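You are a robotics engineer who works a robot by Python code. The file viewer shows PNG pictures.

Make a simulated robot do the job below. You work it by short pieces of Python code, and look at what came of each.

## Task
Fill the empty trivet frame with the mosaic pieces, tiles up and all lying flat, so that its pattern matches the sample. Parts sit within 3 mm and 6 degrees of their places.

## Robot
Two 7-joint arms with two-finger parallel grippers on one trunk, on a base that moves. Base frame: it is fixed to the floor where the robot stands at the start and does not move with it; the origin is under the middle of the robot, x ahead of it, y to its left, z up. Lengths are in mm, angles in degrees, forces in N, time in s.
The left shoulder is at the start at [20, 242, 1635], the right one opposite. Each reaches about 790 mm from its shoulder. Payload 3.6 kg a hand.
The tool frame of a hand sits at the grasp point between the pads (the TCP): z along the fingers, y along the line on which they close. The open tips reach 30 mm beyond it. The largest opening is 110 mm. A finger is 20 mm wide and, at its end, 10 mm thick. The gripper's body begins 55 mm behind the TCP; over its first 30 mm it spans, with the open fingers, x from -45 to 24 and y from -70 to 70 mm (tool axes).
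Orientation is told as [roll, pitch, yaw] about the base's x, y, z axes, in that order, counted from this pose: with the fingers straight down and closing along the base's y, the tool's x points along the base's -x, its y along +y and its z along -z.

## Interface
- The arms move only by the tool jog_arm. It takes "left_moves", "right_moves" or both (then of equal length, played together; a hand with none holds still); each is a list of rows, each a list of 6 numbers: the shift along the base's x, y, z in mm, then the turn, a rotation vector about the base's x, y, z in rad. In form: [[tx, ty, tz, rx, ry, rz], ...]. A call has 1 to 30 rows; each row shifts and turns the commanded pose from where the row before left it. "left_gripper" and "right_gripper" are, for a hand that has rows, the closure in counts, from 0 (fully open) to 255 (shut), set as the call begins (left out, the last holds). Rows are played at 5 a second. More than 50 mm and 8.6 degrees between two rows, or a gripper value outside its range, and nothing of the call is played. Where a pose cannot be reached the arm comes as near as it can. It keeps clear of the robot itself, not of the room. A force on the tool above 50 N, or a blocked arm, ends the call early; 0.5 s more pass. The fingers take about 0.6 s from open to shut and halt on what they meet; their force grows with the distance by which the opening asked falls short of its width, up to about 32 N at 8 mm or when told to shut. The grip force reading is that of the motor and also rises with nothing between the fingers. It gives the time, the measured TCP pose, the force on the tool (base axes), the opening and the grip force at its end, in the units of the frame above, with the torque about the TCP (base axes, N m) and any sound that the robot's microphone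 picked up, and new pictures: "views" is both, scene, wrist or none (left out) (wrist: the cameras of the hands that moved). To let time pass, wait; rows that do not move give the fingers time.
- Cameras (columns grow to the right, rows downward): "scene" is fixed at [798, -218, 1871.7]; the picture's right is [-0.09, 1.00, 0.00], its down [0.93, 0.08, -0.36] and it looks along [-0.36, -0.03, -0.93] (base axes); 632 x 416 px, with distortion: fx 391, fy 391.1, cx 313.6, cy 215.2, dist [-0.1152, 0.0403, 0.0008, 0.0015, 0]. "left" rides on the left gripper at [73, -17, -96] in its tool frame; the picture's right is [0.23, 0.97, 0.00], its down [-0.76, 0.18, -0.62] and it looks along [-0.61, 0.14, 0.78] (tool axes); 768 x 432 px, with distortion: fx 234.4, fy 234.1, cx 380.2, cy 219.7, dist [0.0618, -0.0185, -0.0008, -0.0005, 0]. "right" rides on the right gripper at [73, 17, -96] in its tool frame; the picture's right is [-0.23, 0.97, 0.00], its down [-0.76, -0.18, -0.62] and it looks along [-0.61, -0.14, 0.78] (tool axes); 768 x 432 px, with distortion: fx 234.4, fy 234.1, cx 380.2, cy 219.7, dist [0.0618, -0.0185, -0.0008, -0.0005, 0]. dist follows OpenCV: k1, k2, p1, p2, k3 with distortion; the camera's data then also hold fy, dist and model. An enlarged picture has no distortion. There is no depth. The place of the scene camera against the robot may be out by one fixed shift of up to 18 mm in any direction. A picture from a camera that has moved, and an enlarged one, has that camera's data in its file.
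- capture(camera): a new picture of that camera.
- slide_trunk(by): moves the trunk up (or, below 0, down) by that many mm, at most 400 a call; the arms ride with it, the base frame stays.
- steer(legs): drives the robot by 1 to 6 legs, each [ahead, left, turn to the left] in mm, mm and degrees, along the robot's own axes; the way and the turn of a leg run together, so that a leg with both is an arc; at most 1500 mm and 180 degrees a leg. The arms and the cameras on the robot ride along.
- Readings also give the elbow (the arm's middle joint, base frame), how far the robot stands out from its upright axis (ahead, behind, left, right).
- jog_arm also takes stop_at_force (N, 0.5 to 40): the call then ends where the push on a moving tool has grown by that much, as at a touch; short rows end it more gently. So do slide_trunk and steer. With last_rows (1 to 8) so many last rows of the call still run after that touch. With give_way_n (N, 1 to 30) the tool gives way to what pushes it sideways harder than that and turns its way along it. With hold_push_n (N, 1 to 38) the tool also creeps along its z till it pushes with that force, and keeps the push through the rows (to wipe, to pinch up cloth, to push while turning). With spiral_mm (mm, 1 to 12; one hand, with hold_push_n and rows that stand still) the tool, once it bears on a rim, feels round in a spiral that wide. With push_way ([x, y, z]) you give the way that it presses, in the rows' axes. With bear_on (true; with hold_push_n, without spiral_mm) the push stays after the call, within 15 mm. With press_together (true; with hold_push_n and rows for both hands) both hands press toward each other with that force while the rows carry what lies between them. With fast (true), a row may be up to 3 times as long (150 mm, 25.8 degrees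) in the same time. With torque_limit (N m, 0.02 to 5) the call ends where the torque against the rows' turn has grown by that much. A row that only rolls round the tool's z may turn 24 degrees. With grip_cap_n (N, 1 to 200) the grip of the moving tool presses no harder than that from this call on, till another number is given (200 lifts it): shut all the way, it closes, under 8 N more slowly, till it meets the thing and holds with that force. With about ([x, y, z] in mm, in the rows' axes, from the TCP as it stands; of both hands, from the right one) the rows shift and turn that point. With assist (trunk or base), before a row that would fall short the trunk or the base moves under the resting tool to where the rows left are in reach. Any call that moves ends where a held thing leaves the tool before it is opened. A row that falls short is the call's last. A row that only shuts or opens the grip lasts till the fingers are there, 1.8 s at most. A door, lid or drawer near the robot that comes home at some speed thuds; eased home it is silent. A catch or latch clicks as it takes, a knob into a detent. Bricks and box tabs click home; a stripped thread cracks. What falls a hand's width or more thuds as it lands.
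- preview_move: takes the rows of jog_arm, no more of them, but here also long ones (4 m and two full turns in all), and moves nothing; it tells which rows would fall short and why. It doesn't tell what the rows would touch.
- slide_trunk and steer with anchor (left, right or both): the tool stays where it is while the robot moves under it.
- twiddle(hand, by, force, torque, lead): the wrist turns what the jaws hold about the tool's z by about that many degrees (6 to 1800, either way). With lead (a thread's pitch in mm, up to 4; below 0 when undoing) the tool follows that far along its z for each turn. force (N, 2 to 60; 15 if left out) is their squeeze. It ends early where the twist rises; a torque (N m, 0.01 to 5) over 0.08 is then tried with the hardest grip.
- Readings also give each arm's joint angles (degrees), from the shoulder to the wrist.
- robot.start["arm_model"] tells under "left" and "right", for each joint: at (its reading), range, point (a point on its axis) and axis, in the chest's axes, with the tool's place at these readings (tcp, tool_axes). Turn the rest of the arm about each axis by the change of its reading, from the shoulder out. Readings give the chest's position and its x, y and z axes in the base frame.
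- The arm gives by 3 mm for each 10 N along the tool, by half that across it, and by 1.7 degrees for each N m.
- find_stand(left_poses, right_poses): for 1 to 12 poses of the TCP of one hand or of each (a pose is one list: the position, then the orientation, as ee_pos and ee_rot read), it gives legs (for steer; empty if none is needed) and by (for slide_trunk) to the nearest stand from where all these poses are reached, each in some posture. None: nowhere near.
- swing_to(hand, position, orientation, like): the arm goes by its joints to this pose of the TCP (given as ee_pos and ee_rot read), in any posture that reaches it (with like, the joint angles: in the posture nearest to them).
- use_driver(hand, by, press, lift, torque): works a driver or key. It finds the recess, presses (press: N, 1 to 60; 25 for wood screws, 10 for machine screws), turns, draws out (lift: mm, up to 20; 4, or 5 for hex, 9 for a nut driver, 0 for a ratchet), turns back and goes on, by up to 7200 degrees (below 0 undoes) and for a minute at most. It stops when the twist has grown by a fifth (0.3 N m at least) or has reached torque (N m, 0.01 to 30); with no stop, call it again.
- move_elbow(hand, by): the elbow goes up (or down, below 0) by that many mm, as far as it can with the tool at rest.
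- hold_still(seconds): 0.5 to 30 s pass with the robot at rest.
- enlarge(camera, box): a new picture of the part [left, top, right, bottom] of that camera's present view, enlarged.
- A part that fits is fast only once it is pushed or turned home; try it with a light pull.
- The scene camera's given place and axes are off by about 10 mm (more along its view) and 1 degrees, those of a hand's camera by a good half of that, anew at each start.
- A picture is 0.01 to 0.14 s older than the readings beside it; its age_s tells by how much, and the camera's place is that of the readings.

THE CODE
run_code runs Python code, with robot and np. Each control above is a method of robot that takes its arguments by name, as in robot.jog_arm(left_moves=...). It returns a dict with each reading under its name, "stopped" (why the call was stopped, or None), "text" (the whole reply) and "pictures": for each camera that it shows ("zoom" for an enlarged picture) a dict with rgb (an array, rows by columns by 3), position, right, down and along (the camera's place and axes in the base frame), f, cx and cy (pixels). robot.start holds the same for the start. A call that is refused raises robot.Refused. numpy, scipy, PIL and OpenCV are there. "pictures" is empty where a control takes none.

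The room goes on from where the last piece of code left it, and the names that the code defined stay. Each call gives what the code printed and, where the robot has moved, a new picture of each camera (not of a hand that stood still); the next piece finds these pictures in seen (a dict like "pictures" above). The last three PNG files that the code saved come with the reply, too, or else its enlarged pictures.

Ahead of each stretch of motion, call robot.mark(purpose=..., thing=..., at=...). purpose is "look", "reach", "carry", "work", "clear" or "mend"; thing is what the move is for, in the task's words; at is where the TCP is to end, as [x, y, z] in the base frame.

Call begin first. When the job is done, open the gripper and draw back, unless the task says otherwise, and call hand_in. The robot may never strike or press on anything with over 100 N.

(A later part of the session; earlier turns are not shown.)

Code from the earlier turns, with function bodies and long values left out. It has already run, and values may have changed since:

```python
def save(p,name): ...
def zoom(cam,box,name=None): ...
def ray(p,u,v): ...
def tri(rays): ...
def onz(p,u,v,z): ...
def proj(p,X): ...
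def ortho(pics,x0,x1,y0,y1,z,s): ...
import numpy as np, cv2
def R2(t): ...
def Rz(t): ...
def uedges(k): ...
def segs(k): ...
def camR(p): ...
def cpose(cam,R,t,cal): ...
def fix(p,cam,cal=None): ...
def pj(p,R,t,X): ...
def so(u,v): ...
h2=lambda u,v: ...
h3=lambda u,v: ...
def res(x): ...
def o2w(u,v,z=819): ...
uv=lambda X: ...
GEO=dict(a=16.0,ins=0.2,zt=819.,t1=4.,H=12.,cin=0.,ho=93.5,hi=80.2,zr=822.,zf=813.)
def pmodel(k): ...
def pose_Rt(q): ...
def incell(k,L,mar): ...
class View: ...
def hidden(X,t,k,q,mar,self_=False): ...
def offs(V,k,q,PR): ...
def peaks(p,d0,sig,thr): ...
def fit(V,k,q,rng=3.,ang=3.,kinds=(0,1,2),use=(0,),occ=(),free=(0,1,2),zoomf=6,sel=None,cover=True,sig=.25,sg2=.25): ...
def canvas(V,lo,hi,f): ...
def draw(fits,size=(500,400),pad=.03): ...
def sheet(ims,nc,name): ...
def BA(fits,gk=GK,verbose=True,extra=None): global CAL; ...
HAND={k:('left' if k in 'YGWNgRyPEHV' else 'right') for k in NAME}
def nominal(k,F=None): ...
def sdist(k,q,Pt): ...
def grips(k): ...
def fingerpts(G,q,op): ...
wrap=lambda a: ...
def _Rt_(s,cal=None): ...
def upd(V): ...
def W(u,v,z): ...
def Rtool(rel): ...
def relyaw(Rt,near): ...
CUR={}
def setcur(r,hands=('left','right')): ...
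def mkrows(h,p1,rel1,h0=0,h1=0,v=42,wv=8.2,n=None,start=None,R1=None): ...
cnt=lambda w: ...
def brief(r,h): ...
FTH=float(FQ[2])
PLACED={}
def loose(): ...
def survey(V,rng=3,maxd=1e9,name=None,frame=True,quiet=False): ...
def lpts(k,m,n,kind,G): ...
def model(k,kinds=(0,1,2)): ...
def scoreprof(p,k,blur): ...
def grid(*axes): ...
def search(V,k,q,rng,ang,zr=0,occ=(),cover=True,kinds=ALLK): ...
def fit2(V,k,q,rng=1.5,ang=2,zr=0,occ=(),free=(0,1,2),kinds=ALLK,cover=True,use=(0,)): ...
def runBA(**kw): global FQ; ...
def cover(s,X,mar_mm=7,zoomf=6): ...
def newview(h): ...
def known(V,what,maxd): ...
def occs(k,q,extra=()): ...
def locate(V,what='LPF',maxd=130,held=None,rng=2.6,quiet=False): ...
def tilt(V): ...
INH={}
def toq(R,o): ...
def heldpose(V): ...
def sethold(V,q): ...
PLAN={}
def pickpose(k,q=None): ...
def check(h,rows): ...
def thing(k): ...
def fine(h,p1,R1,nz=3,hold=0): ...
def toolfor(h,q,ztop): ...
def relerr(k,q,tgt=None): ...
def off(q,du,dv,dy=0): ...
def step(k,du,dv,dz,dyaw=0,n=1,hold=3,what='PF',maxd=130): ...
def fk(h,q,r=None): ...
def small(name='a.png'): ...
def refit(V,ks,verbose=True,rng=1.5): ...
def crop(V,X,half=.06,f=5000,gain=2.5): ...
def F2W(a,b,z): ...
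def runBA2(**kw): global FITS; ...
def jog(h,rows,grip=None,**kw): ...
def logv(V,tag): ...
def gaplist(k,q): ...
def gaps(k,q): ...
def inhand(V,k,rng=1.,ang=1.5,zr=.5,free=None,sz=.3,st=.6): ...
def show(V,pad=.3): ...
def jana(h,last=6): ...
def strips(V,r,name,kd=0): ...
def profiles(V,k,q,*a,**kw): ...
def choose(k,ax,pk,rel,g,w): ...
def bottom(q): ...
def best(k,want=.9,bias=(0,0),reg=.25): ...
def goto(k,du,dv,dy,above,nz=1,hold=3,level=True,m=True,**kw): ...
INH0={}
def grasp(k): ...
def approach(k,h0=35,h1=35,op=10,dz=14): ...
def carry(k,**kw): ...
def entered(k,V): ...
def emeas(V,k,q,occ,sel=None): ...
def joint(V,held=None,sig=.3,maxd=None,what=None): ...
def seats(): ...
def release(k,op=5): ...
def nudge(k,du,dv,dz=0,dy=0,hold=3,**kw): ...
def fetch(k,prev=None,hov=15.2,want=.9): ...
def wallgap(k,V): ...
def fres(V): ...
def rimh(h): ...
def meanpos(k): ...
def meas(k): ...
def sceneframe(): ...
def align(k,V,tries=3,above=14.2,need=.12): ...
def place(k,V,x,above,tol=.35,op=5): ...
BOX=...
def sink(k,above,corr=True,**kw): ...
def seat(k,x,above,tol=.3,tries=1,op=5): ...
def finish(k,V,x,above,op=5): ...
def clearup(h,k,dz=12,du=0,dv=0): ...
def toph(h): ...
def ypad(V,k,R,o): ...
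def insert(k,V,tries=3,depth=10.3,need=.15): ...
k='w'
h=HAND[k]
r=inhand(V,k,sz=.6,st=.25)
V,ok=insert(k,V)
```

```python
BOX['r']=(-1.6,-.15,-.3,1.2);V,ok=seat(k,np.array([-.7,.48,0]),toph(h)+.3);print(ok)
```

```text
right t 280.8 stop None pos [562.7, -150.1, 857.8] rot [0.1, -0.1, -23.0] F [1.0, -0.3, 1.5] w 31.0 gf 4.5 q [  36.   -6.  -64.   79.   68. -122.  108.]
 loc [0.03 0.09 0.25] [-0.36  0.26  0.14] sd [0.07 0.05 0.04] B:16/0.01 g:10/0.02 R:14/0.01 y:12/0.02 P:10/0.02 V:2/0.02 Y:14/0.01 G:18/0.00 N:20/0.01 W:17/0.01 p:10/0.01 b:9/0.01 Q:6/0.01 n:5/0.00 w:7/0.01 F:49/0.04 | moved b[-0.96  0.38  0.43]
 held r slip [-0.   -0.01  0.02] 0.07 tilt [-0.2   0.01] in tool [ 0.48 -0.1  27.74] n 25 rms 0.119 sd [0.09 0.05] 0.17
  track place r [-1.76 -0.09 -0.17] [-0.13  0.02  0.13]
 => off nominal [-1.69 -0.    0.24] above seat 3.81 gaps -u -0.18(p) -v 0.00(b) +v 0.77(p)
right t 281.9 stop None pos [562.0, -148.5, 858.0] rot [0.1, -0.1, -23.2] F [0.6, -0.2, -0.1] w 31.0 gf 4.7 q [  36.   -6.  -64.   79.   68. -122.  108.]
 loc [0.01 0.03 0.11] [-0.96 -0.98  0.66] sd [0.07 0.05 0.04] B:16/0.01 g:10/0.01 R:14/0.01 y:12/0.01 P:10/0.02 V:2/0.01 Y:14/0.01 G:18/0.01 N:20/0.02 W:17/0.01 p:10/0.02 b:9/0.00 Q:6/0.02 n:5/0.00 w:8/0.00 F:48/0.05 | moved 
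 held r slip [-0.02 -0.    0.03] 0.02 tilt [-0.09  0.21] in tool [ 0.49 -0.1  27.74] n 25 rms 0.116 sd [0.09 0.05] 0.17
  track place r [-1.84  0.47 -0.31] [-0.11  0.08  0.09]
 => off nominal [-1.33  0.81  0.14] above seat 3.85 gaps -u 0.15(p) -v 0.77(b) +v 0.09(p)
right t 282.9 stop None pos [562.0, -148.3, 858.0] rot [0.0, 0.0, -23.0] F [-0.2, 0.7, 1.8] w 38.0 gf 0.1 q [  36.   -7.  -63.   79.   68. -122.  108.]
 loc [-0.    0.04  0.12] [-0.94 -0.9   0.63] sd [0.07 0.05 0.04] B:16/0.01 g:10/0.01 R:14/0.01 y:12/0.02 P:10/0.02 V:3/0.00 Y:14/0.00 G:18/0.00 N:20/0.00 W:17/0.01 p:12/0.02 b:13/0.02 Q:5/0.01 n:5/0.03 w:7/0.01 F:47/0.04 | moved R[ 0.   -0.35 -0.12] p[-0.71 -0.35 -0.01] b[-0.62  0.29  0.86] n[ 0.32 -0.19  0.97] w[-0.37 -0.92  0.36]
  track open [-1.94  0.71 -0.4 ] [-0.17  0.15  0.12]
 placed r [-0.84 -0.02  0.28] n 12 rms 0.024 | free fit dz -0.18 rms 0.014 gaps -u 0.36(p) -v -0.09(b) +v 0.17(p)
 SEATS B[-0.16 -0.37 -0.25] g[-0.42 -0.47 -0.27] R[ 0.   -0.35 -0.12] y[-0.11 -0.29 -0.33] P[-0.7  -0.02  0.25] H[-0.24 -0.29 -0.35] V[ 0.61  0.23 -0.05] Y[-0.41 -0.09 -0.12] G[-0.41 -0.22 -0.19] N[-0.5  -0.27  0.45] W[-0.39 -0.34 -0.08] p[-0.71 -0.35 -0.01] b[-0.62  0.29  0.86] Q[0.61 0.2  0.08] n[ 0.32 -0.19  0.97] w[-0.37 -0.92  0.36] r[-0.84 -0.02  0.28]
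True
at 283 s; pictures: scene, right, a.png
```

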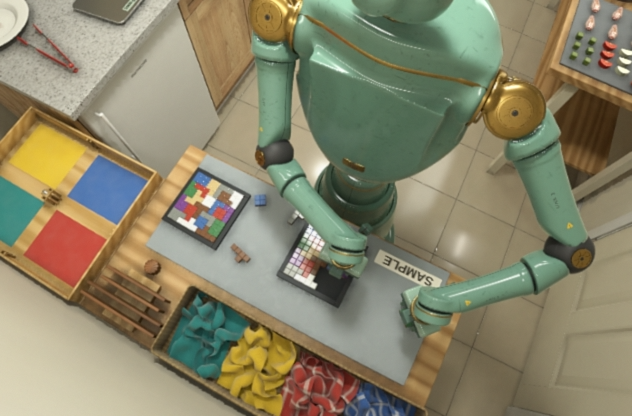

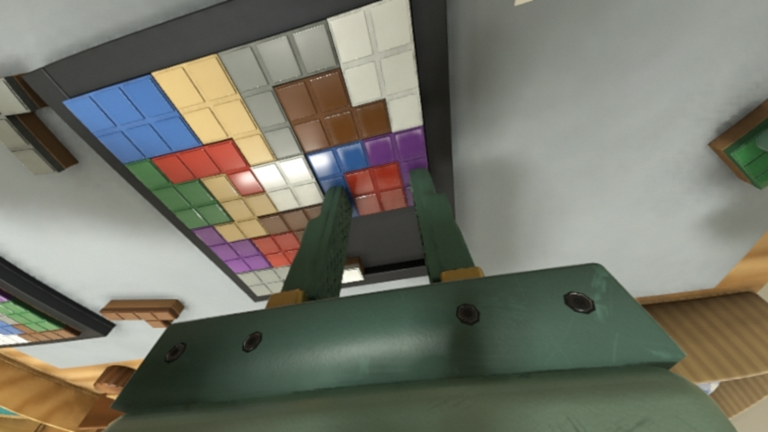

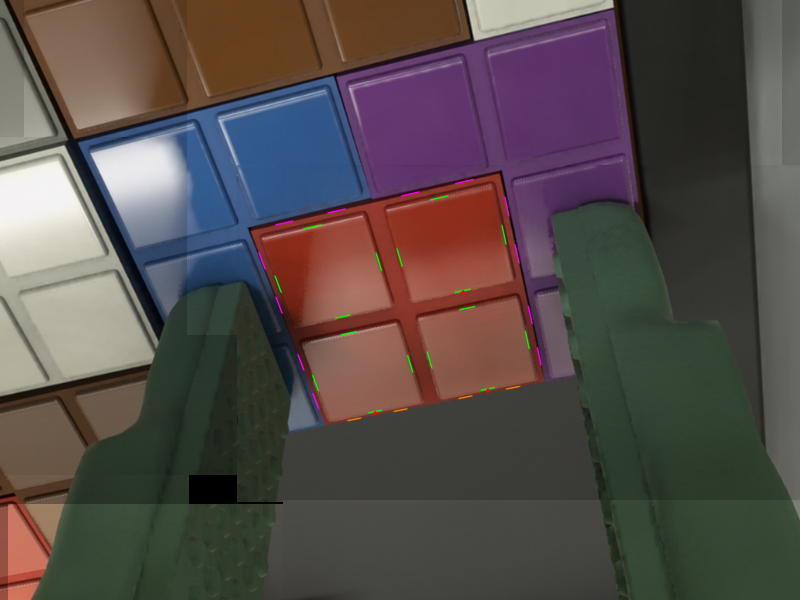

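```python
for j in 'bpwrN':
    q=np.r_[PLACED[j][:3],GEO['zp'],0,0];r=fit2(V,j,q,rng=1,ang=1.5,zr=1.5,free=(0,1,2,3,4,5),occ=occs(j,q));print(j,relerr(j,r['q']),r['q'][3]-GEO['zp'],np.degrees(r['q'][4:]),r['n_'],r['rms'])
zoom('right',[285,120,445,230],'z.png')
```

```text
b [-0.39  0.03  0.7 ] -0.8311576988364777 [-0.39  0.79] 13 0.010780287923089436
p [-0.65 -0.36 -0.  ] -0.43580035388504257 [0.39 0.82] 12 0.01199353733624249
w [-0.26 -1.    0.52] -0.283475427712915 [ 0.27 -0.3 ] 7 0.0010931521747215877
r [-1.25  0.24  0.04] 0.6431604482492048 [-0.29  1.04] 12 0.009083193147676609
N [-0.51 -0.27  0.45] 0.0029843625469538893 [-0.  0.] 20 0.00849449941339251
at 283 s; pictures: z.png
```

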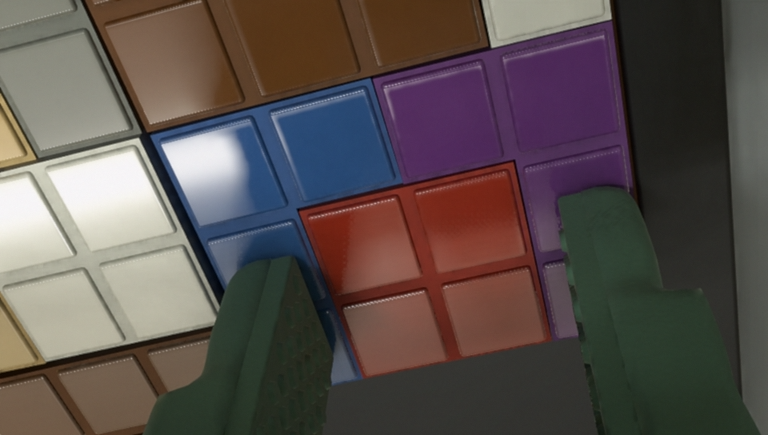

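```python
clearup(h,'r');V=newview(h);joint(V);seats()
for j in 'bpwrNnQ':
    q=np.r_[PLACED[j][:3],GEO['zp'],0,0]
    try:r=fit2(V,j,q,rng=1,ang=1.5,zr=1.5,free=(0,1,2,3,4,5),occ=occs(j,q));print(j,relerr(j,r['q']),r['q'][3]-GEO['zp'],np.degrees(r['q'][4:]),r['n_'],r['rms'])
    except Exception as e:print(j,e)
zoom('right',[265,130,445,260],'z.png')
```

```text
right t 283.7 stop None pos [563.7, -150.4, 870.1] rot [0.0, -0.1, -23.0] F [-0.3, 0.1, 1.0] w 38.0 gf 0.0 q [  36.   -7.  -62.   81.   70. -126.  110.]
 loc [0.03 0.01 0.15] [-1.17  0.68  0.48] sd [0.07 0.06 0.04] B:16/0.01 g:10/0.01 R:16/0.01 y:12/0.01 P:10/0.03 V:3/0.01 Y:14/0.01 G:18/0.00 N:20/0.01 W:17/0.01 p:15/0.01 b:15/0.02 Q:5/0.01 n:5/0.01 w:7/0.01 r:12/0.01 F:47/0.03 | moved p[-0.54 -0.26  0.02] b[-0.42  0.35  0.93] n[ 0.31 -0.38  1.1 ]
 SEATS B[-0.16 -0.4  -0.26] g[-0.44 -0.5  -0.28] R[ 0.01 -0.37 -0.15] y[-0.11 -0.29 -0.3 ] P[-0.68 -0.02  0.26] H[-0.24 -0.29 -0.35] V[ 0.57  0.25 -0.02] Y[-0.4  -0.09 -0.08] G[-0.4  -0.22 -0.2 ] N[-0.5  -0.27  0.49] W[-0.39 -0.36 -0.09] p[-0.54 -0.26  0.02] b[-0.42  0.35  0.93] Q[0.6  0.16 0.11] n[ 0.31 -0.38  1.1 ] w[-0.39 -0.94  0.39] r[-0.8   0.02  0.34]
b [-0.39  0.33  1.  ] -0.04563601504958115 [ 0.17 -0.11] 15 0.014912247833403522
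p [-0.45 -0.26  0.03] -0.15868948427498708 [ 0.05 -0.33] 15 0.009445758834335788
w [-0.33 -1.05  0.33] -0.23198440369731088 [-0.1   0.27] 7 0.002005938745386448
r [-0.93  0.01  0.18] -0.1852650692011366 [0.31 1.8 ] 12 0.036073780373779514
N [-0.48 -0.3   0.44] -0.14668178117346997 [-0.21  0.09] 20 0.005417725319773892
n [-0.84  0.61  1.3 ] 1.914438270553319 [0.54 0.53] 20 0.08625560318278558
Q [-0.33  1.39  0.76] 1.6245147541455935 [ 0.57 -0.95] 23 0.1761365115537524
at 284 s; pictures: scene, right, z.png
```

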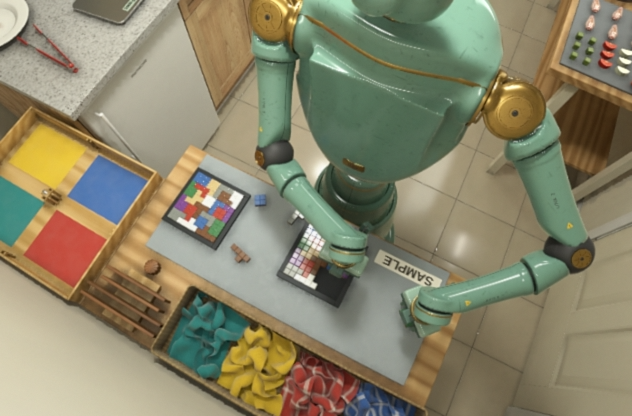

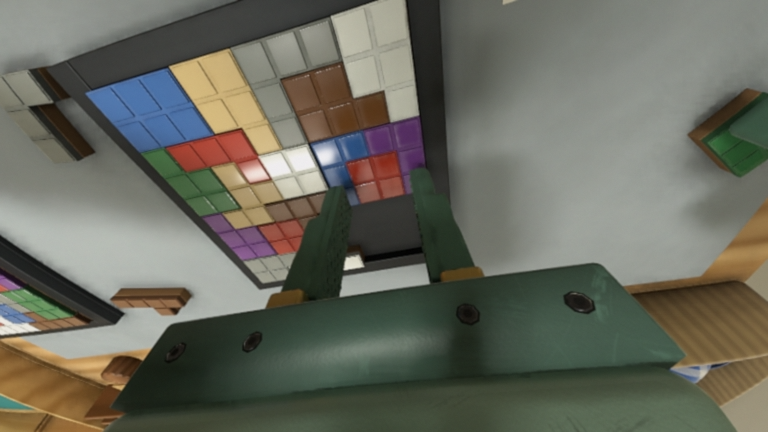

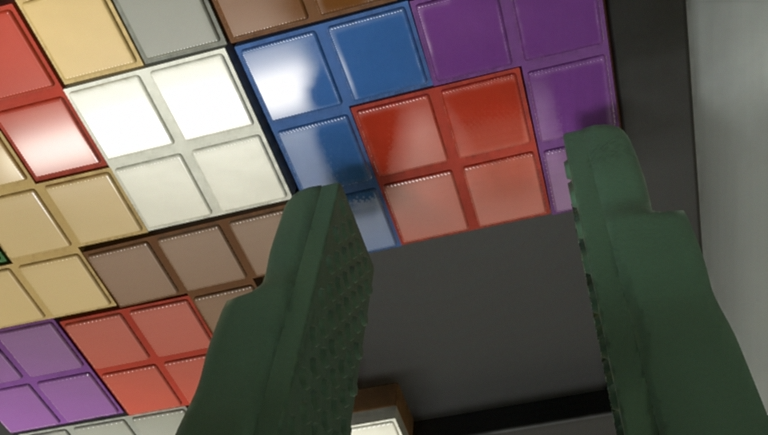

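```python
k='s';h=HAND[k];choose('s',1,81,0,(16,12),15.5);PLAN['s']['dep']=6;print(best('s',.9))
V=approach(k);V=grasp(k);carry(k,hov=15,du=.7,dv=.6);V=meas(k);show(V)
```

```text
s pick clear 3.0 F own 2.0 place clear 10.6 V 
(array([0.35, 0.14, 0.05]), np.float64(0.7928135706414934))
right t 286.7 stop None pos [420.8, -261.5, 859.3] rot [0.1, -0.2, 58.3] F [0.5, 0.3, 0.9] w 25.8 gf 0.0 q [  26.   26.  -67.  118.   75. -126.   37.]
 loc [-0.01 -0.01  0.04] [-0.45 -0.74 -0.17] sd [0.08 0.08 0.11] s:10/0.05 B:8/0.10 g:2/0.10 R:4/0.04 y:2/0.09 Y:6/0.06 F:12/0.11 tcp [ 419.49 -261.32  858.61] tilt [ 0.17 -0.03]
  track hover [-0.87 -0.01 -0.64] [ 0.03 -0.11 -0.13]
 err [-0.31 -0.84 -0.93] -0.25
right t 287.6 stop None pos [419.4, -261.0, 845.5] rot [0.1, -0.1, 58.2] F [0.7, 0.0, 0.2] w 25.8 gf 0.0 q [  25.   25.  -68.  116.   72. -123.   34.]
right t 288.8 stop None pos [419.1, -261.0, 845.3] rot [0.1, 0.1, 58.2] F [-0.9, 0.3, 0.8] w 14.6 gf 8.9 q [  25.   25.  -68.  116.   72. -123.   34.]
 loc [-0.01 -0.01  0.08] [ 0.13 -0.33  0.44] sd [0.09 0.13 0.12] B:2/0.01 g:3/0.03 y:4/0.02 P:10/0.03 H:8/0.07 Y:2/0.00 Q:5/0.05 F:17/0.26 tcp [ 419.52 -260.55  846.5 ] tilt [0.09 0.13]
  track grip [-1.09 -0.18  0.32] [ 0.06  0.05 -0.29]
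 held s slip [-0.01 -0.01  0.04] -0.02 tilt [ 0.01 -0.02] in tool [ 15.88 -12.18  24.88] n 8 rms 0.003 sd [0.05 0.05] 0.06
 gripped s dz 0.04 [ 15.88 -12.18  24.88] 8 0.003
right t 292.7 stop None pos [601.6, -175.1, 867.9] rot [-0.1, -0.1, -22.9] F [0.5, -0.7, 0.2] w 14.6 gf 8.9 q [  40.   -8.  -59.   72.   67. -120.  100.]
 loc [-0.01  0.02  0.13] [-0.1   0.06  0.52] sd [0.05 0.05 0.04] B:6/0.00 g:14/0.01 R:16/0.01 y:18/0.02 P:10/0.01 H:10/0.02 V:7/0.01 Y:6/0.00 G:5/0.00 N:7/0.00 p:17/0.01 b:20/0.01 Q:10/0.02 n:12/0.02 w:12/0.01 r:16/0.01 F:40/0.05 | moved 
 held s slip [ 0.01 -0.01  0.01] -0.01 tilt [-0.3  0. ] in tool [ 15.86 -12.19  24.87] n 8 rms 0.003 sd [0.05 0.04] 0.07
  track place s [-0.84  0.33  0.96] [-0.26 -0.14  0.01]
 => off nominal [ 1.23 -0.06  0.29] above seat 15.94 gaps -u 1.81(n) -v 0.64(n)
at 293 s; pictures: scene, right, a.png
```

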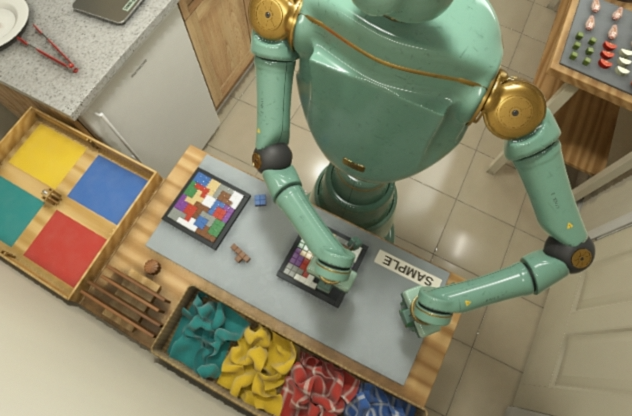

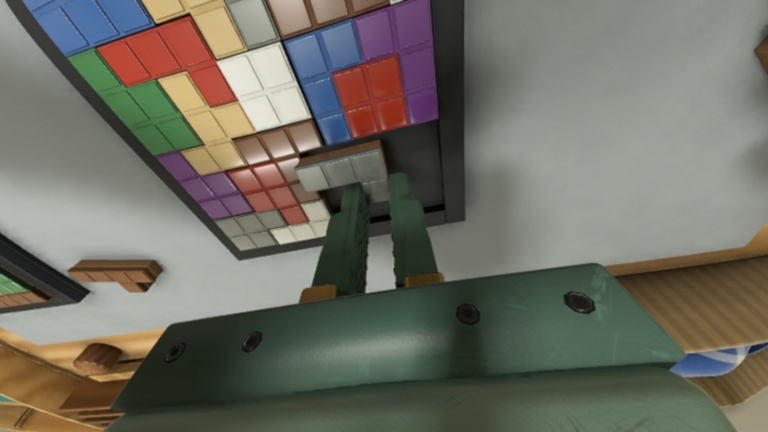

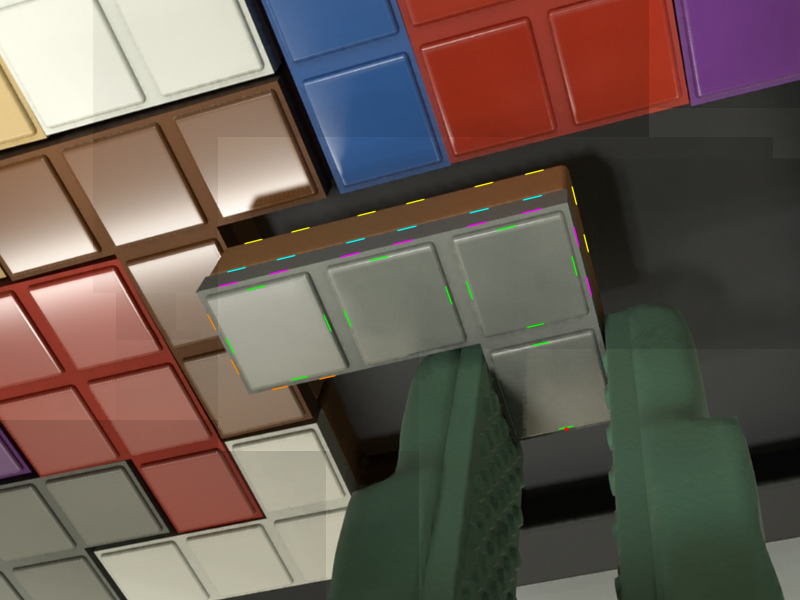

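```python
refit(V,'nbrpVQw');BOX['s']=(-.7,.4,-.05,.7);V,ok=seat(k,np.array([0,.35,0]),.5);print(ok)
```

```text
seats b[-0.41  0.37  0.96](20/0.02) r[-0.79  0.04  0.45](16/0.03) p[-0.5  -0.25  0.04](17/0.01) Q[0.59 0.22 0.23](10/0.02) w[-0.37 -0.93  0.42](12/0.02)
right t 293.6 stop None pos [600.9, -172.7, 851.3] rot [-0.2, -0.1, -22.9] F [-0.4, -0.2, 0.7] w 14.8 gf 4.4 q [  40.   -8.  -60.   69.   65. -116.   98.]
 loc [ 0.01 -0.01  0.22] [-1.47  0.96  0.81] sd [0.06 0.05 0.04] B:7/0.00 g:14/0.01 R:16/0.00 y:18/0.01 P:10/0.02 H:10/0.02 V:8/0.01 Y:6/0.01 G:3/0.00 N:7/0.00 p:17/0.01 b:20/0.01 Q:10/0.03 n:16/0.01 w:12/0.01 r:16/0.01 F:37/0.04 | moved 
 held s slip [-0.01  0.    0.07] -0.06 tilt [-0.33  0.04] in tool [ 15.89 -12.18  24.81] n 8 rms 0.005 sd [0.05 0.04] 0.07
  track place s [-1.01  1.87  0.2 ] [-0.3  -0.09 -0.01]
 => off nominal [-0.14  1.82  0.22] above seat -0.03 gaps -u 0.40(n) -v 2.53(n)
right t 294.5 stop None pos [601.1, -174.7, 851.1] rot [-0.2, -0.1, -22.9] F [-0.6, 0.2, -0.6] w 14.8 gf 4.4 q [  40.   -8.  -60.   69.   65. -116.   98.]
 loc [0.06 0.05 0.17] [-0.92 -0.34  0.06] sd [0.06 0.05 0.04] B:7/0.00 g:14/0.01 R:16/0.00 y:18/0.01 P:10/0.02 H:10/0.01 V:7/0.01 Y:6/0.01 G:3/0.00 N:7/0.00 p:17/0.01 b:20/0.01 Q:10/0.01 n:16/0.01 w:12/0.01 r:16/0.01 F:36/0.05 | moved 
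 held s slip [-0.01  0.01  0.07] -0.08 tilt [-0.33 -0.02] in tool [ 15.89 -12.18  24.81] n 8 rms 0.008 sd [0.05 0.04] 0.07
  track place s [-1.25  1.69  0.38] [-0.3  -0.15 -0.  ]
 => off nominal [-0.23  0.67  0.21] above seat 0.47 gaps -u 0.32(n) -v 1.38(n)
right t 295.6 stop None pos [600.9, -174.7, 850.8] rot [-0.2, 0.0, -22.9] F [-1.1, -0.4, 0.6] w 21.2 gf 0.1 q [  39.   -8.  -60.   69.   65. -116.   98.]
 loc [-0.06  0.01  0.07] [-0.06  0.95 -0.13] sd [0.06 0.05 0.04] B:7/0.00 g:14/0.01 R:16/0.01 y:18/0.01 P:10/0.01 H:10/0.03 V:6/0.02 Y:6/0.01 G:3/0.00 N:7/0.00 p:17/0.01 b:20/0.01 Q:10/0.02 n:16/0.01 w:12/0.01 r:16/0.01 F:37/0.06 | moved 
  track open [-1.64  1.54 -0.29] [-0.27 -0.02  0.01]
 placed s [-0.42  0.43  0.4 ] n 11 rms 0.010 | free fit dz -0.17 rms 0.008 gaps -u 0.19(n) -v 1.23(n)
 SEATS B[-0.18 -0.4  -0.26] g[-0.43 -0.48 -0.22] R[ 0.02 -0.39 -0.13] y[-0.09 -0.29 -0.3 ] P[-0.71  0.01  0.16] H[-0.17 -0.31 -0.61] V[ 0.47  0.27 -0.11] Y[-0.41 -0.08 -0.15] G[-0.41 -0.21 -0.22] N[-0.51 -0.27  0.45] W[-0.39 -0.36 -0.09] p[-0.5  -0.23  0.03] b[-0.39  0.39  0.92] Q[0.6  0.22 0.27] n[ 0.31 -0.49  1.13] w[-0.38 -0.92  0.42] r[-0.78  0.07  0.45] s[-0.42  0.43  0.4 ]
True
at 296 s; pictures: scene, right, a.png
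```

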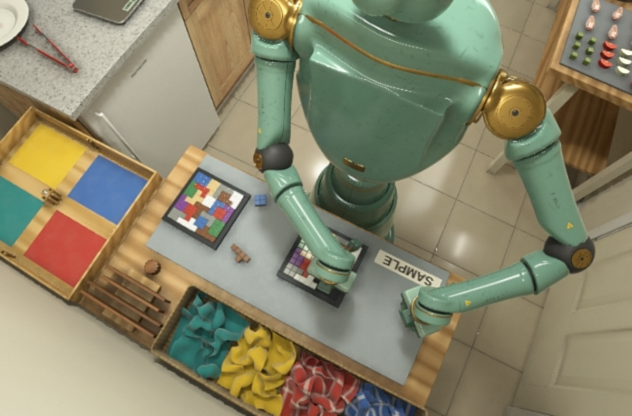

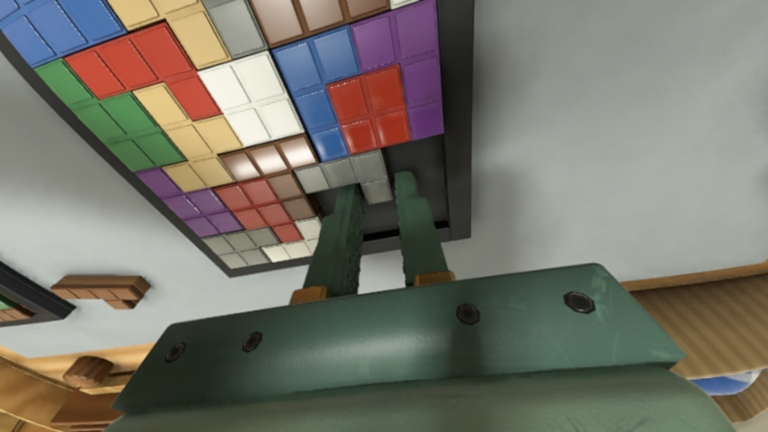

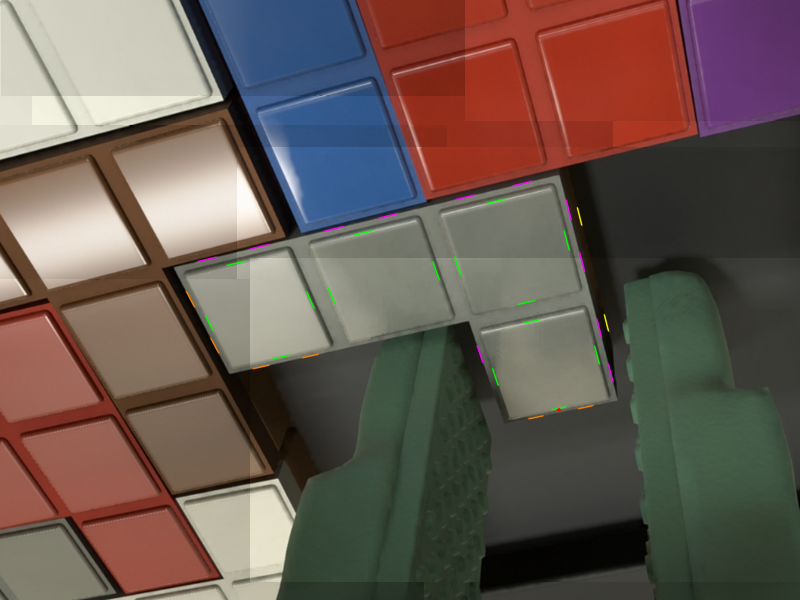

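```python
choose('m',1,-14,180,(3.2,1.6),63.5);print(PLAN['m'])
choose('c',0,121,90,(0,0),31.5);print(PLAN['c'])
print([j['range'] for j in robot.start['arm_model']['right']['joints']] if 'joints' in robot.start['arm_model']['right'] else robot.start['arm_model']['right'])
p,rel=pickpose('m');print(p,rel,CUR[h])
r1=mkrows(h,p+[0,0,14],rel,35,35);pn=np.r_[nominal('m')[:2]+R2(FTH)@PLAN['m']['g'],860]
rows=r1+[np.r_[(pn-p-[0,0,14])/4,0,0,np.radians(180-rel)/4].tolist()]*4
print(robot.preview_move(right_moves=rows)['text'])
```

```text
m pick clear 17.0 F own 4.7 place clear -7.9 V rim
{'ax': 1, 'rel': 180, 'g': array([3.2, 1.6]), 'w': 63.5, 'sym': 0.0, 'pk': np.float64(-13.899493231186739)}
c pick clear 11.9 F own 4.7 place clear -6.7 s 
{'ax': 0, 'rel': 90, 'g': array([0., 0.]), 'w': 31.5, 'sym': 3.141592653589793, 'pk': np.float64(121.53908354121575)}
{'at': [-9.22, 43.63, 34.77, 77.72, 80.53, -117.85, 6.2], 'range': [[-66.0, 170.0], [-23.0, 147.0], [-147.0, 147.0], [2.0, 144.0], [-164.0, 164.0], [-164.0, 164.0], [-172.0, 172.0]], 'point': [[19.7, -173.3, 0.3], [19.7, -241.3, 0.3], [8.9, -305.9, -66.5], [9.1, -468.7, -215.0], [76.8, -536.5, -227.8], [239.1, -644.2, -208.3], [239.1, -644.2, -263.3]], 'axis': [[0.0, -1.0, 0.0003], [-0.9871, 0.0, 0.16], [-0.1158, -0.6902, -0.7143], [-0.4723, -0.5943, 0.6509], [0.8292, -0.55, 0.0994], [0.0921, -0.8609, -0.5003], [-0.0008, 0.0001, -1.0]], 'slides': [False, False, False, False, False, False, False], 'tcp': [239.0, -644.2, -398.3], 'tool_axes': [[-1.0, 0.0012, 0.0008], [0.0012, 1.0, 0.0001], [-0.0008, 0.0001, -1.0]]}
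[ 540.6  -423.87  847.95] -13.899493231186739 {'p': array([ 599.54, -174.18,  851.24]), 'R': array([[-0.92,  0.39, -0.  ],
       [ 0.39,  0.92, -0.  ],
       [ 0.  , -0.  , -1.  ]]), 'rel': np.float64(0.16136625033301755), 'w': 21.2}
every row is in reach
at 296 s; pictures: scene
```

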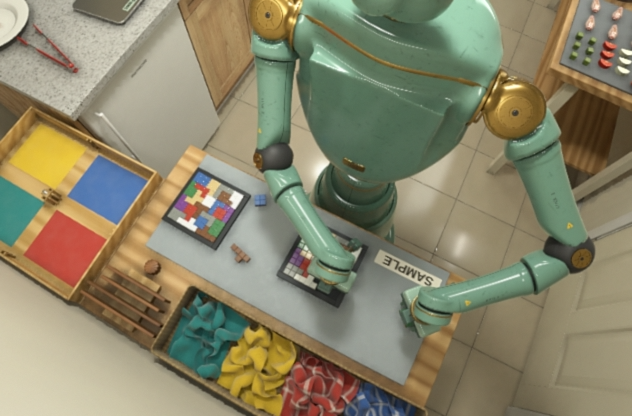

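```python
clearup(h,'s',15,1.,0);k='m';V=approach(k);V=grasp(k);carry(k,hov=15,du=0,dv=.3);V=meas(k);show(V)
```

```text
right t 296.4 stop None pos [601.4, -175.5, 867.9] rot [-0.1, 0.0, -23.0] F [1.1, -0.1, -0.1] w 21.2 gf 0.0 q [  40.   -8.  -59.   72.   67. -120.  100.]
right t 298.5 stop None pos [542.5, -424.9, 861.0] rot [0.2, 0.1, -36.8] F [-0.7, 1.5, 0.3] w 73.1 gf 0.0 q [  31.   24.  -40.   92.   76. -121.   93.]
 loc [-0.    0.    0.12] [-0.73 -0.15 -0.09] sd [0.07 0.09 0.05] m:16/0.01 H:2/0.01 F:7/0.21 tcp [ 541.5  -425.13  861.55] tilt [ 0.26 -0.12]
  track hover [0.91 0.25 0.97] [ 0.06 -0.02 -0.06]
 err [ 0.91 -1.26 -0.4 ] 0.16
right t 299.4 stop None pos [541.3, -424.0, 847.1] rot [-0.4, -0.2, -36.9] F [0.8, 0.5, 0.5] w 73.1 gf 0.0 q [  30.   23.  -41.   90.   73. -118.   91.]
right t 300.6 stop None pos [539.5, -423.0, 847.4] rot [-0.3, -0.3, -36.9] F [0.5, -0.6, 2.2] w 63.0 gf 9.7 q [  30.   23.  -41.   90.   74. -118.   92.]
 loc [0.   0.   0.01] [-0.76  0.13  0.34] sd [0.39 0.25 0.43] H:2/0.01 F:5/0.03 tcp [ 539.37 -422.59  848.39] tilt [-0.54 -0.01]
  track grip [-0.71  0.95  1.42] [-0.43 -0.25 -0.03]
 held m slip [-0.19  0.26  0.56] 0.06 tilt [ 0.02 -0.11] in tool [-3.43  1.55 26.3 ] n 11 rms 0.062 sd [0.07 0.07] 0.08
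 gripped m dz 0.56 [-3.43  1.55 26.3 ] 11 0.062
right t 306.7 stop None pos [630.3, -180.0, 867.7] rot [-0.1, -0.1, 156.5] F [0.6, 0.4, -0.6] w 63.0 gf 9.3 q [  50.   -8.  -69.   62.   75. -109.  -82.]
 loc [ 0.   -0.    0.16] [ 1.53 -0.4   0.88] sd [0.06 0.09 0.07] y:4/0.03 P:10/0.02 H:10/0.01 V:10/0.01 p:16/0.02 b:16/0.01 Q:6/0.03 n:2/0.02 w:5/0.02 r:12/0.03 s:4/0.02 F:39/0.07 | moved 
 held m slip [0.01 0.05 0.05] 0.03 tilt [-0.35 -0.04] in tool [-3.43  1.5  26.25] n 10 rms 0.016 sd [0.08 0.05] 0.11
  track place m [-0.61  0.4   0.7 ] [0.12 0.16 0.04]
 => off nominal [ 0.72 -0.14  0.11] above seat 15.65 gaps -u 1.79(s) +u -0.26(F) -v 0.17(V) +v 0.74(F)
at 307 s; pictures: scene, right, a.png
```

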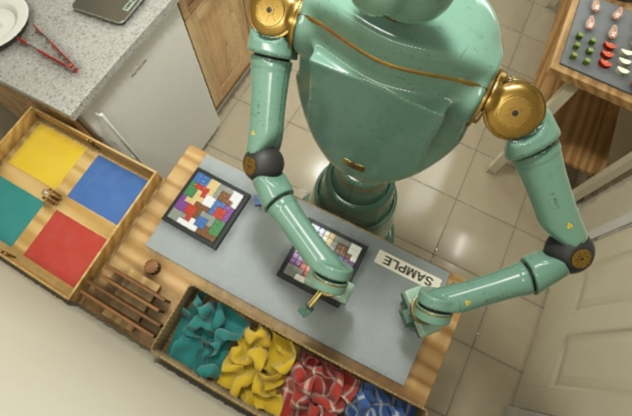

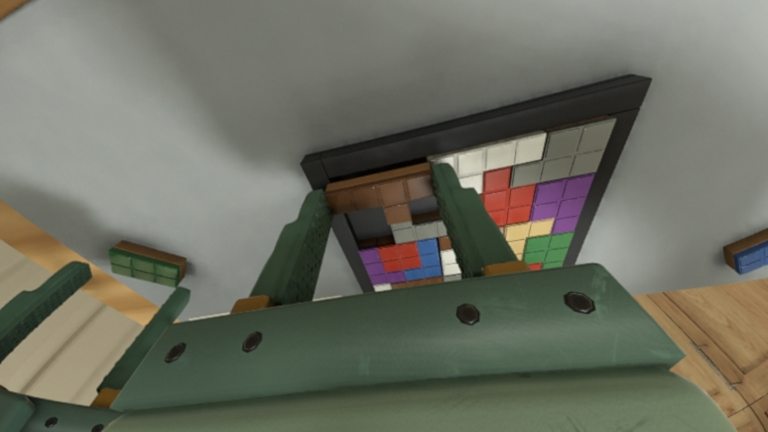

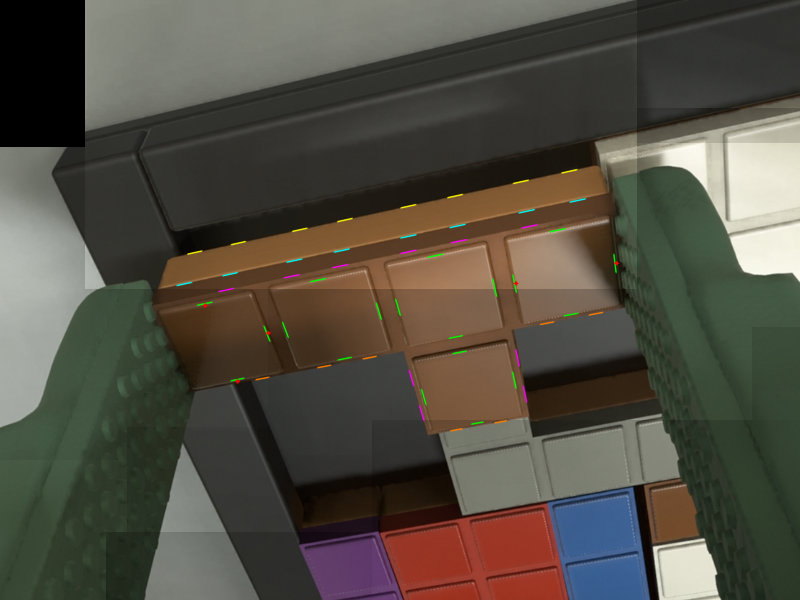

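```python
print(best(k),uv(meanpos(k)-CUR[h]['p']));V=nudge(k,-.8,.5,-5.3);print(entered(k,V),wallgap(k,V));show(V)
```

```text
(array([-0.26,  0.08, -0.02]), np.float64(0.46583896852215945)) [-0.13  0.08]
right t 308.2 stop None pos [628.9, -179.7, 860.8] rot [-0.2, 0.0, 156.9] F [-0.2, -0.1, -0.2] w 63.0 gf 8.9 q [  50.   -8.  -69.   62.   74. -107.  -84.]
 loc [-0.02  0.    0.14] [ 0.83 -0.6  -0.28] sd [0.06 0.1  0.08] y:5/0.03 P:10/0.02 H:10/0.01 V:10/0.01 p:16/0.01 b:16/0.02 Q:6/0.01 n:2/0.00 w:5/0.01 r:12/0.02 s:4/0.02 F:38/0.06 | moved 
 held m slip [0.04 0.04 0.12] 0.08 tilt [-0.33 -0.07] in tool [-3.4   1.5  26.18] n 11 rms 0.035 sd [0.08 0.05] 0.12
  track place m [-0.62  0.94 -0.07] [0.16 0.14 0.02]
 => off nominal [-0.05  0.92  0.13] above seat 9.65 gaps -u 0.99(s) +u 0.49(F) -v 1.31(V) +v -0.33(F)
 entered True 0.13 0.11
True -0.32749293620200554
at 308 s; pictures: scene, right, a.png
```

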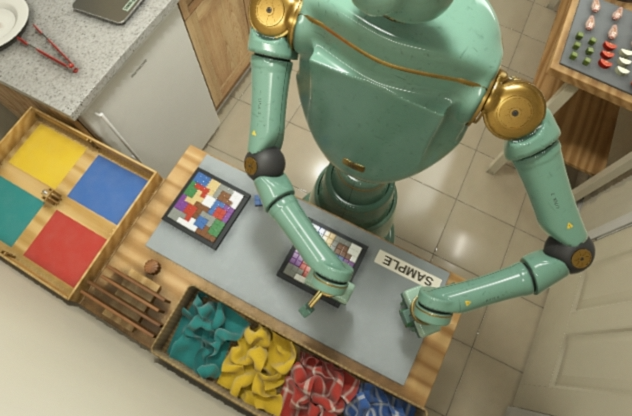

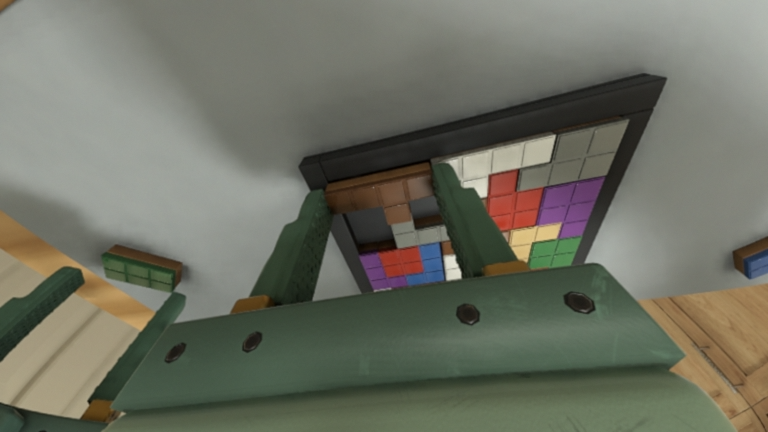

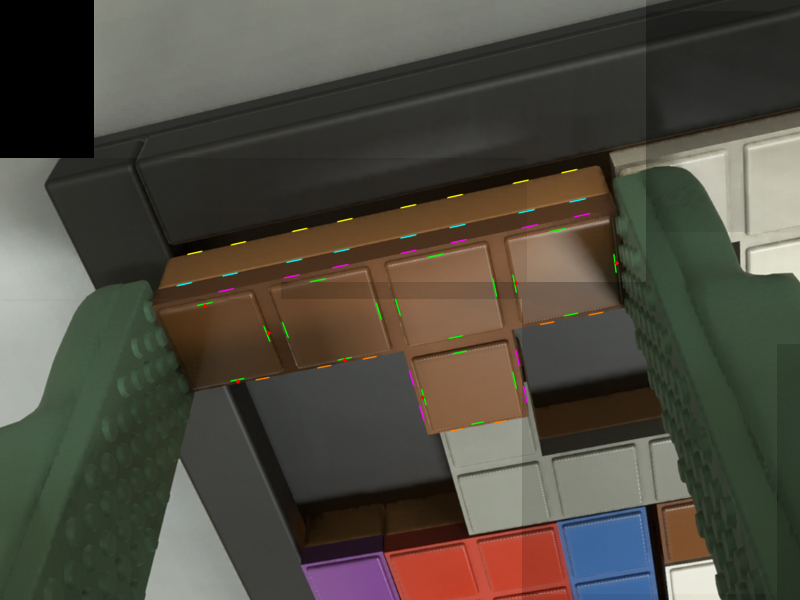

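```python
V=nudge(k,0,-.8,0);print(entered(k,V),wallgap(k,V))
```

```text
right t 309.1 stop None pos [630.7, -180.2, 862.4] rot [-0.2, 0.0, 156.9] F [-0.2, 0.6, 0.1] w 63.0 gf 8.7 q [  50.   -8.  -69.   62.   74. -107.  -84.]
 loc [ 0.03 -0.    0.1 ] [ 0.16 -0.5   0.23] sd [0.06 0.1  0.08] y:4/0.03 P:10/0.03 H:10/0.01 V:10/0.01 p:16/0.01 b:16/0.01 Q:6/0.00 n:2/0.01 w:5/0.00 r:12/0.02 s:6/0.02 F:38/0.05 | moved 
 held m slip [-0.02  0.05  0.01] 0.01 tilt [-0.31 -0.09] in tool [-3.47  1.52 26.29] n 11 rms 0.006 sd [0.08 0.05] 0.11
  track place m [-0.29  0.76 -0.01] [0.12 0.11 0.07]
 => off nominal [ 0.23 -0.09  0.11] above seat 9.60 gaps -u 1.25(s) +u 0.22(F) -v 0.26(V) +v 0.68(F)
 entered True 0.06 0.03
True 0.21829623109649215
at 309 s; pictures: scene, 3864_zoom.png, 3865_zoom.png, 3866_zoom.png
```

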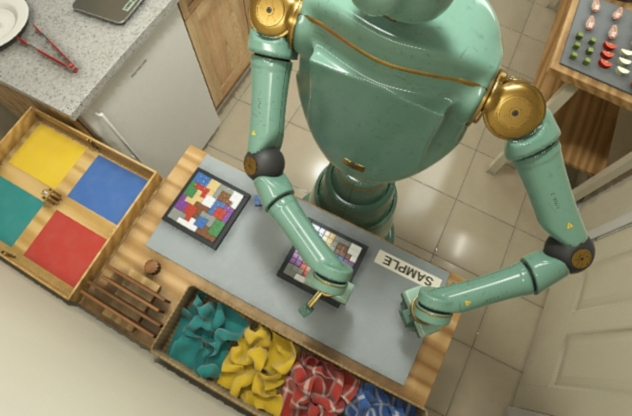

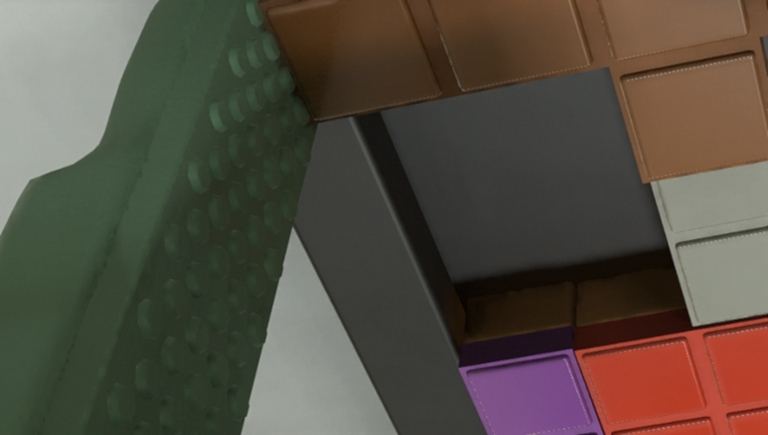

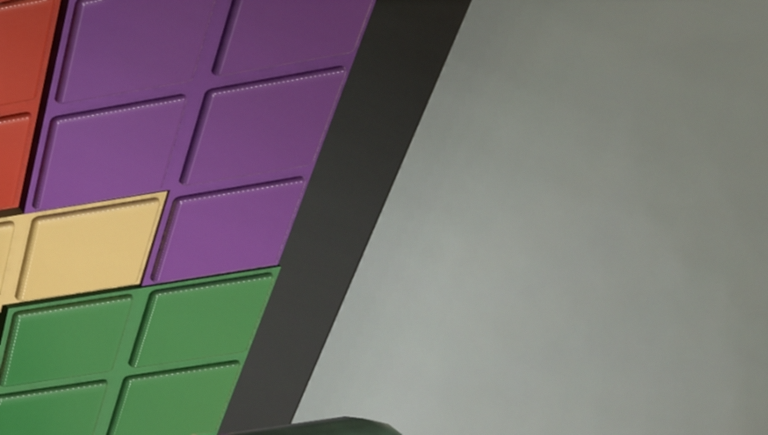

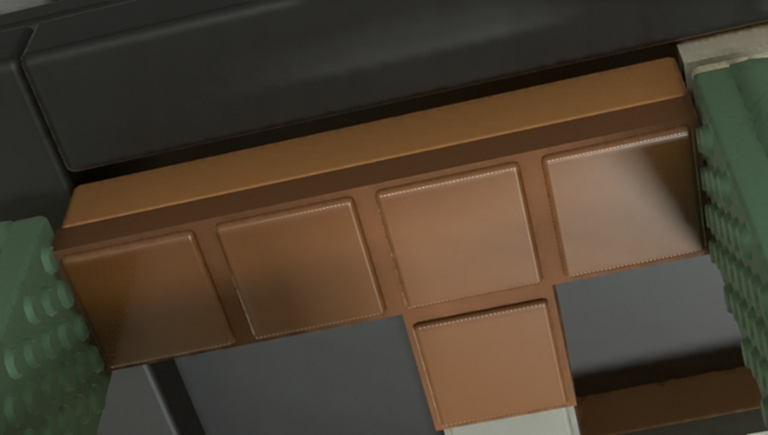

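```python
V=nudge(k,-.15,.35,-3.3,grip_cap_n=4);ok=entered(k,V);e=relerr(k,V.H['q']);print(wallgap(k,V))
if ok and V.H['q'][3]-GEO['zp']<7.3 and e[1]>.15 and e[0]>-.35: V=release(k,5)
else: show(V)
```

```text
right t 310.0 stop None pos [629.3, -179.3, 859.6] rot [-0.2, 0.0, 156.9] F [0.0, 0.3, -0.9] w 63.1 gf 4.2 q [  50.   -8.  -69.   61.   73. -106.  -84.]
 loc [0.03 0.01 0.04] [1.14 0.44 0.1 ] sd [0.06 0.1  0.08] y:4/0.03 P:10/0.02 H:10/0.01 V:8/0.01 p:14/0.02 b:14/0.01 Q:6/0.02 n:2/0.00 w:4/0.01 r:12/0.02 s:6/0.02 F:38/0.03 | moved 
 held m slip [-0.06  0.08 -0.1 ] -0.05 tilt [-0.23 -0.09] in tool [-3.51  1.5  26.39] n 11 rms 0.013 sd [0.08 0.05] 0.11
  track place m [ 0.37  0.65 -0.23] [0.12 0.11 0.09]
 => off nominal [0.7  0.15 0.07] above seat 5.97 gaps -u 1.68(s) +u -0.22(F) -v 0.50(V) +v 0.43(F)
 entered True 0.14 0.10
-0.21773345805927666
right t 311.3 stop None pos [629.0, -179.0, 860.0] rot [-0.2, -0.1, 156.9] F [-0.4, 0.2, -0.2] w 67.8 gf 0.0 q [  50.   -8.  -69.   61.   74. -107.  -84.]
 loc [0.02 0.01 0.04] [1.1  0.46 0.11] sd [0.06 0.09 0.07] y:3/0.02 P:10/0.01 H:10/0.01 V:9/0.02 p:16/0.01 b:15/0.01 Q:5/0.01 n:3/0.01 w:4/0.01 r:12/0.03 s:11/0.01 F:39/0.04 | moved 
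  track open [-0.01  0.83  0.15] [0.07 0.19 0.07]
 placed m [ 0.78 -0.06  0.03] n 16 rms 0.016 | free fit dz 0.04 rms 0.015 gaps -u 1.68(s) +u -0.24(F) -v 0.31(V) +v 0.62(F)
 SEATS B[-0.18 -0.4  -0.26] g[-0.43 -0.48 -0.22] R[ 0.02 -0.39 -0.13] y[ 0.1  -0.33 -0.38] P[-0.47 -0.06  0.22] H[ 0.1  -0.41 -0.5 ] V[ 0.74  0.19 -0.09] Y[-0.41 -0.08 -0.15] G[-0.41 -0.21 -0.22] N[-0.51 -0.27  0.45] W[-0.39 -0.36 -0.09] p[-0.39 -0.2   0.02] b[-0.27  0.36  0.99] Q[0.81 0.24 0.1 ] n[ 0.33 -0.47  1.11] w[-0.22 -0.9   0.34] r[-0.64  0.02  0.58] s[-0.29  0.44  0.39] m[ 0.78 -0.06  0.03]
at 311 s; pictures: scene, right, a.png
```

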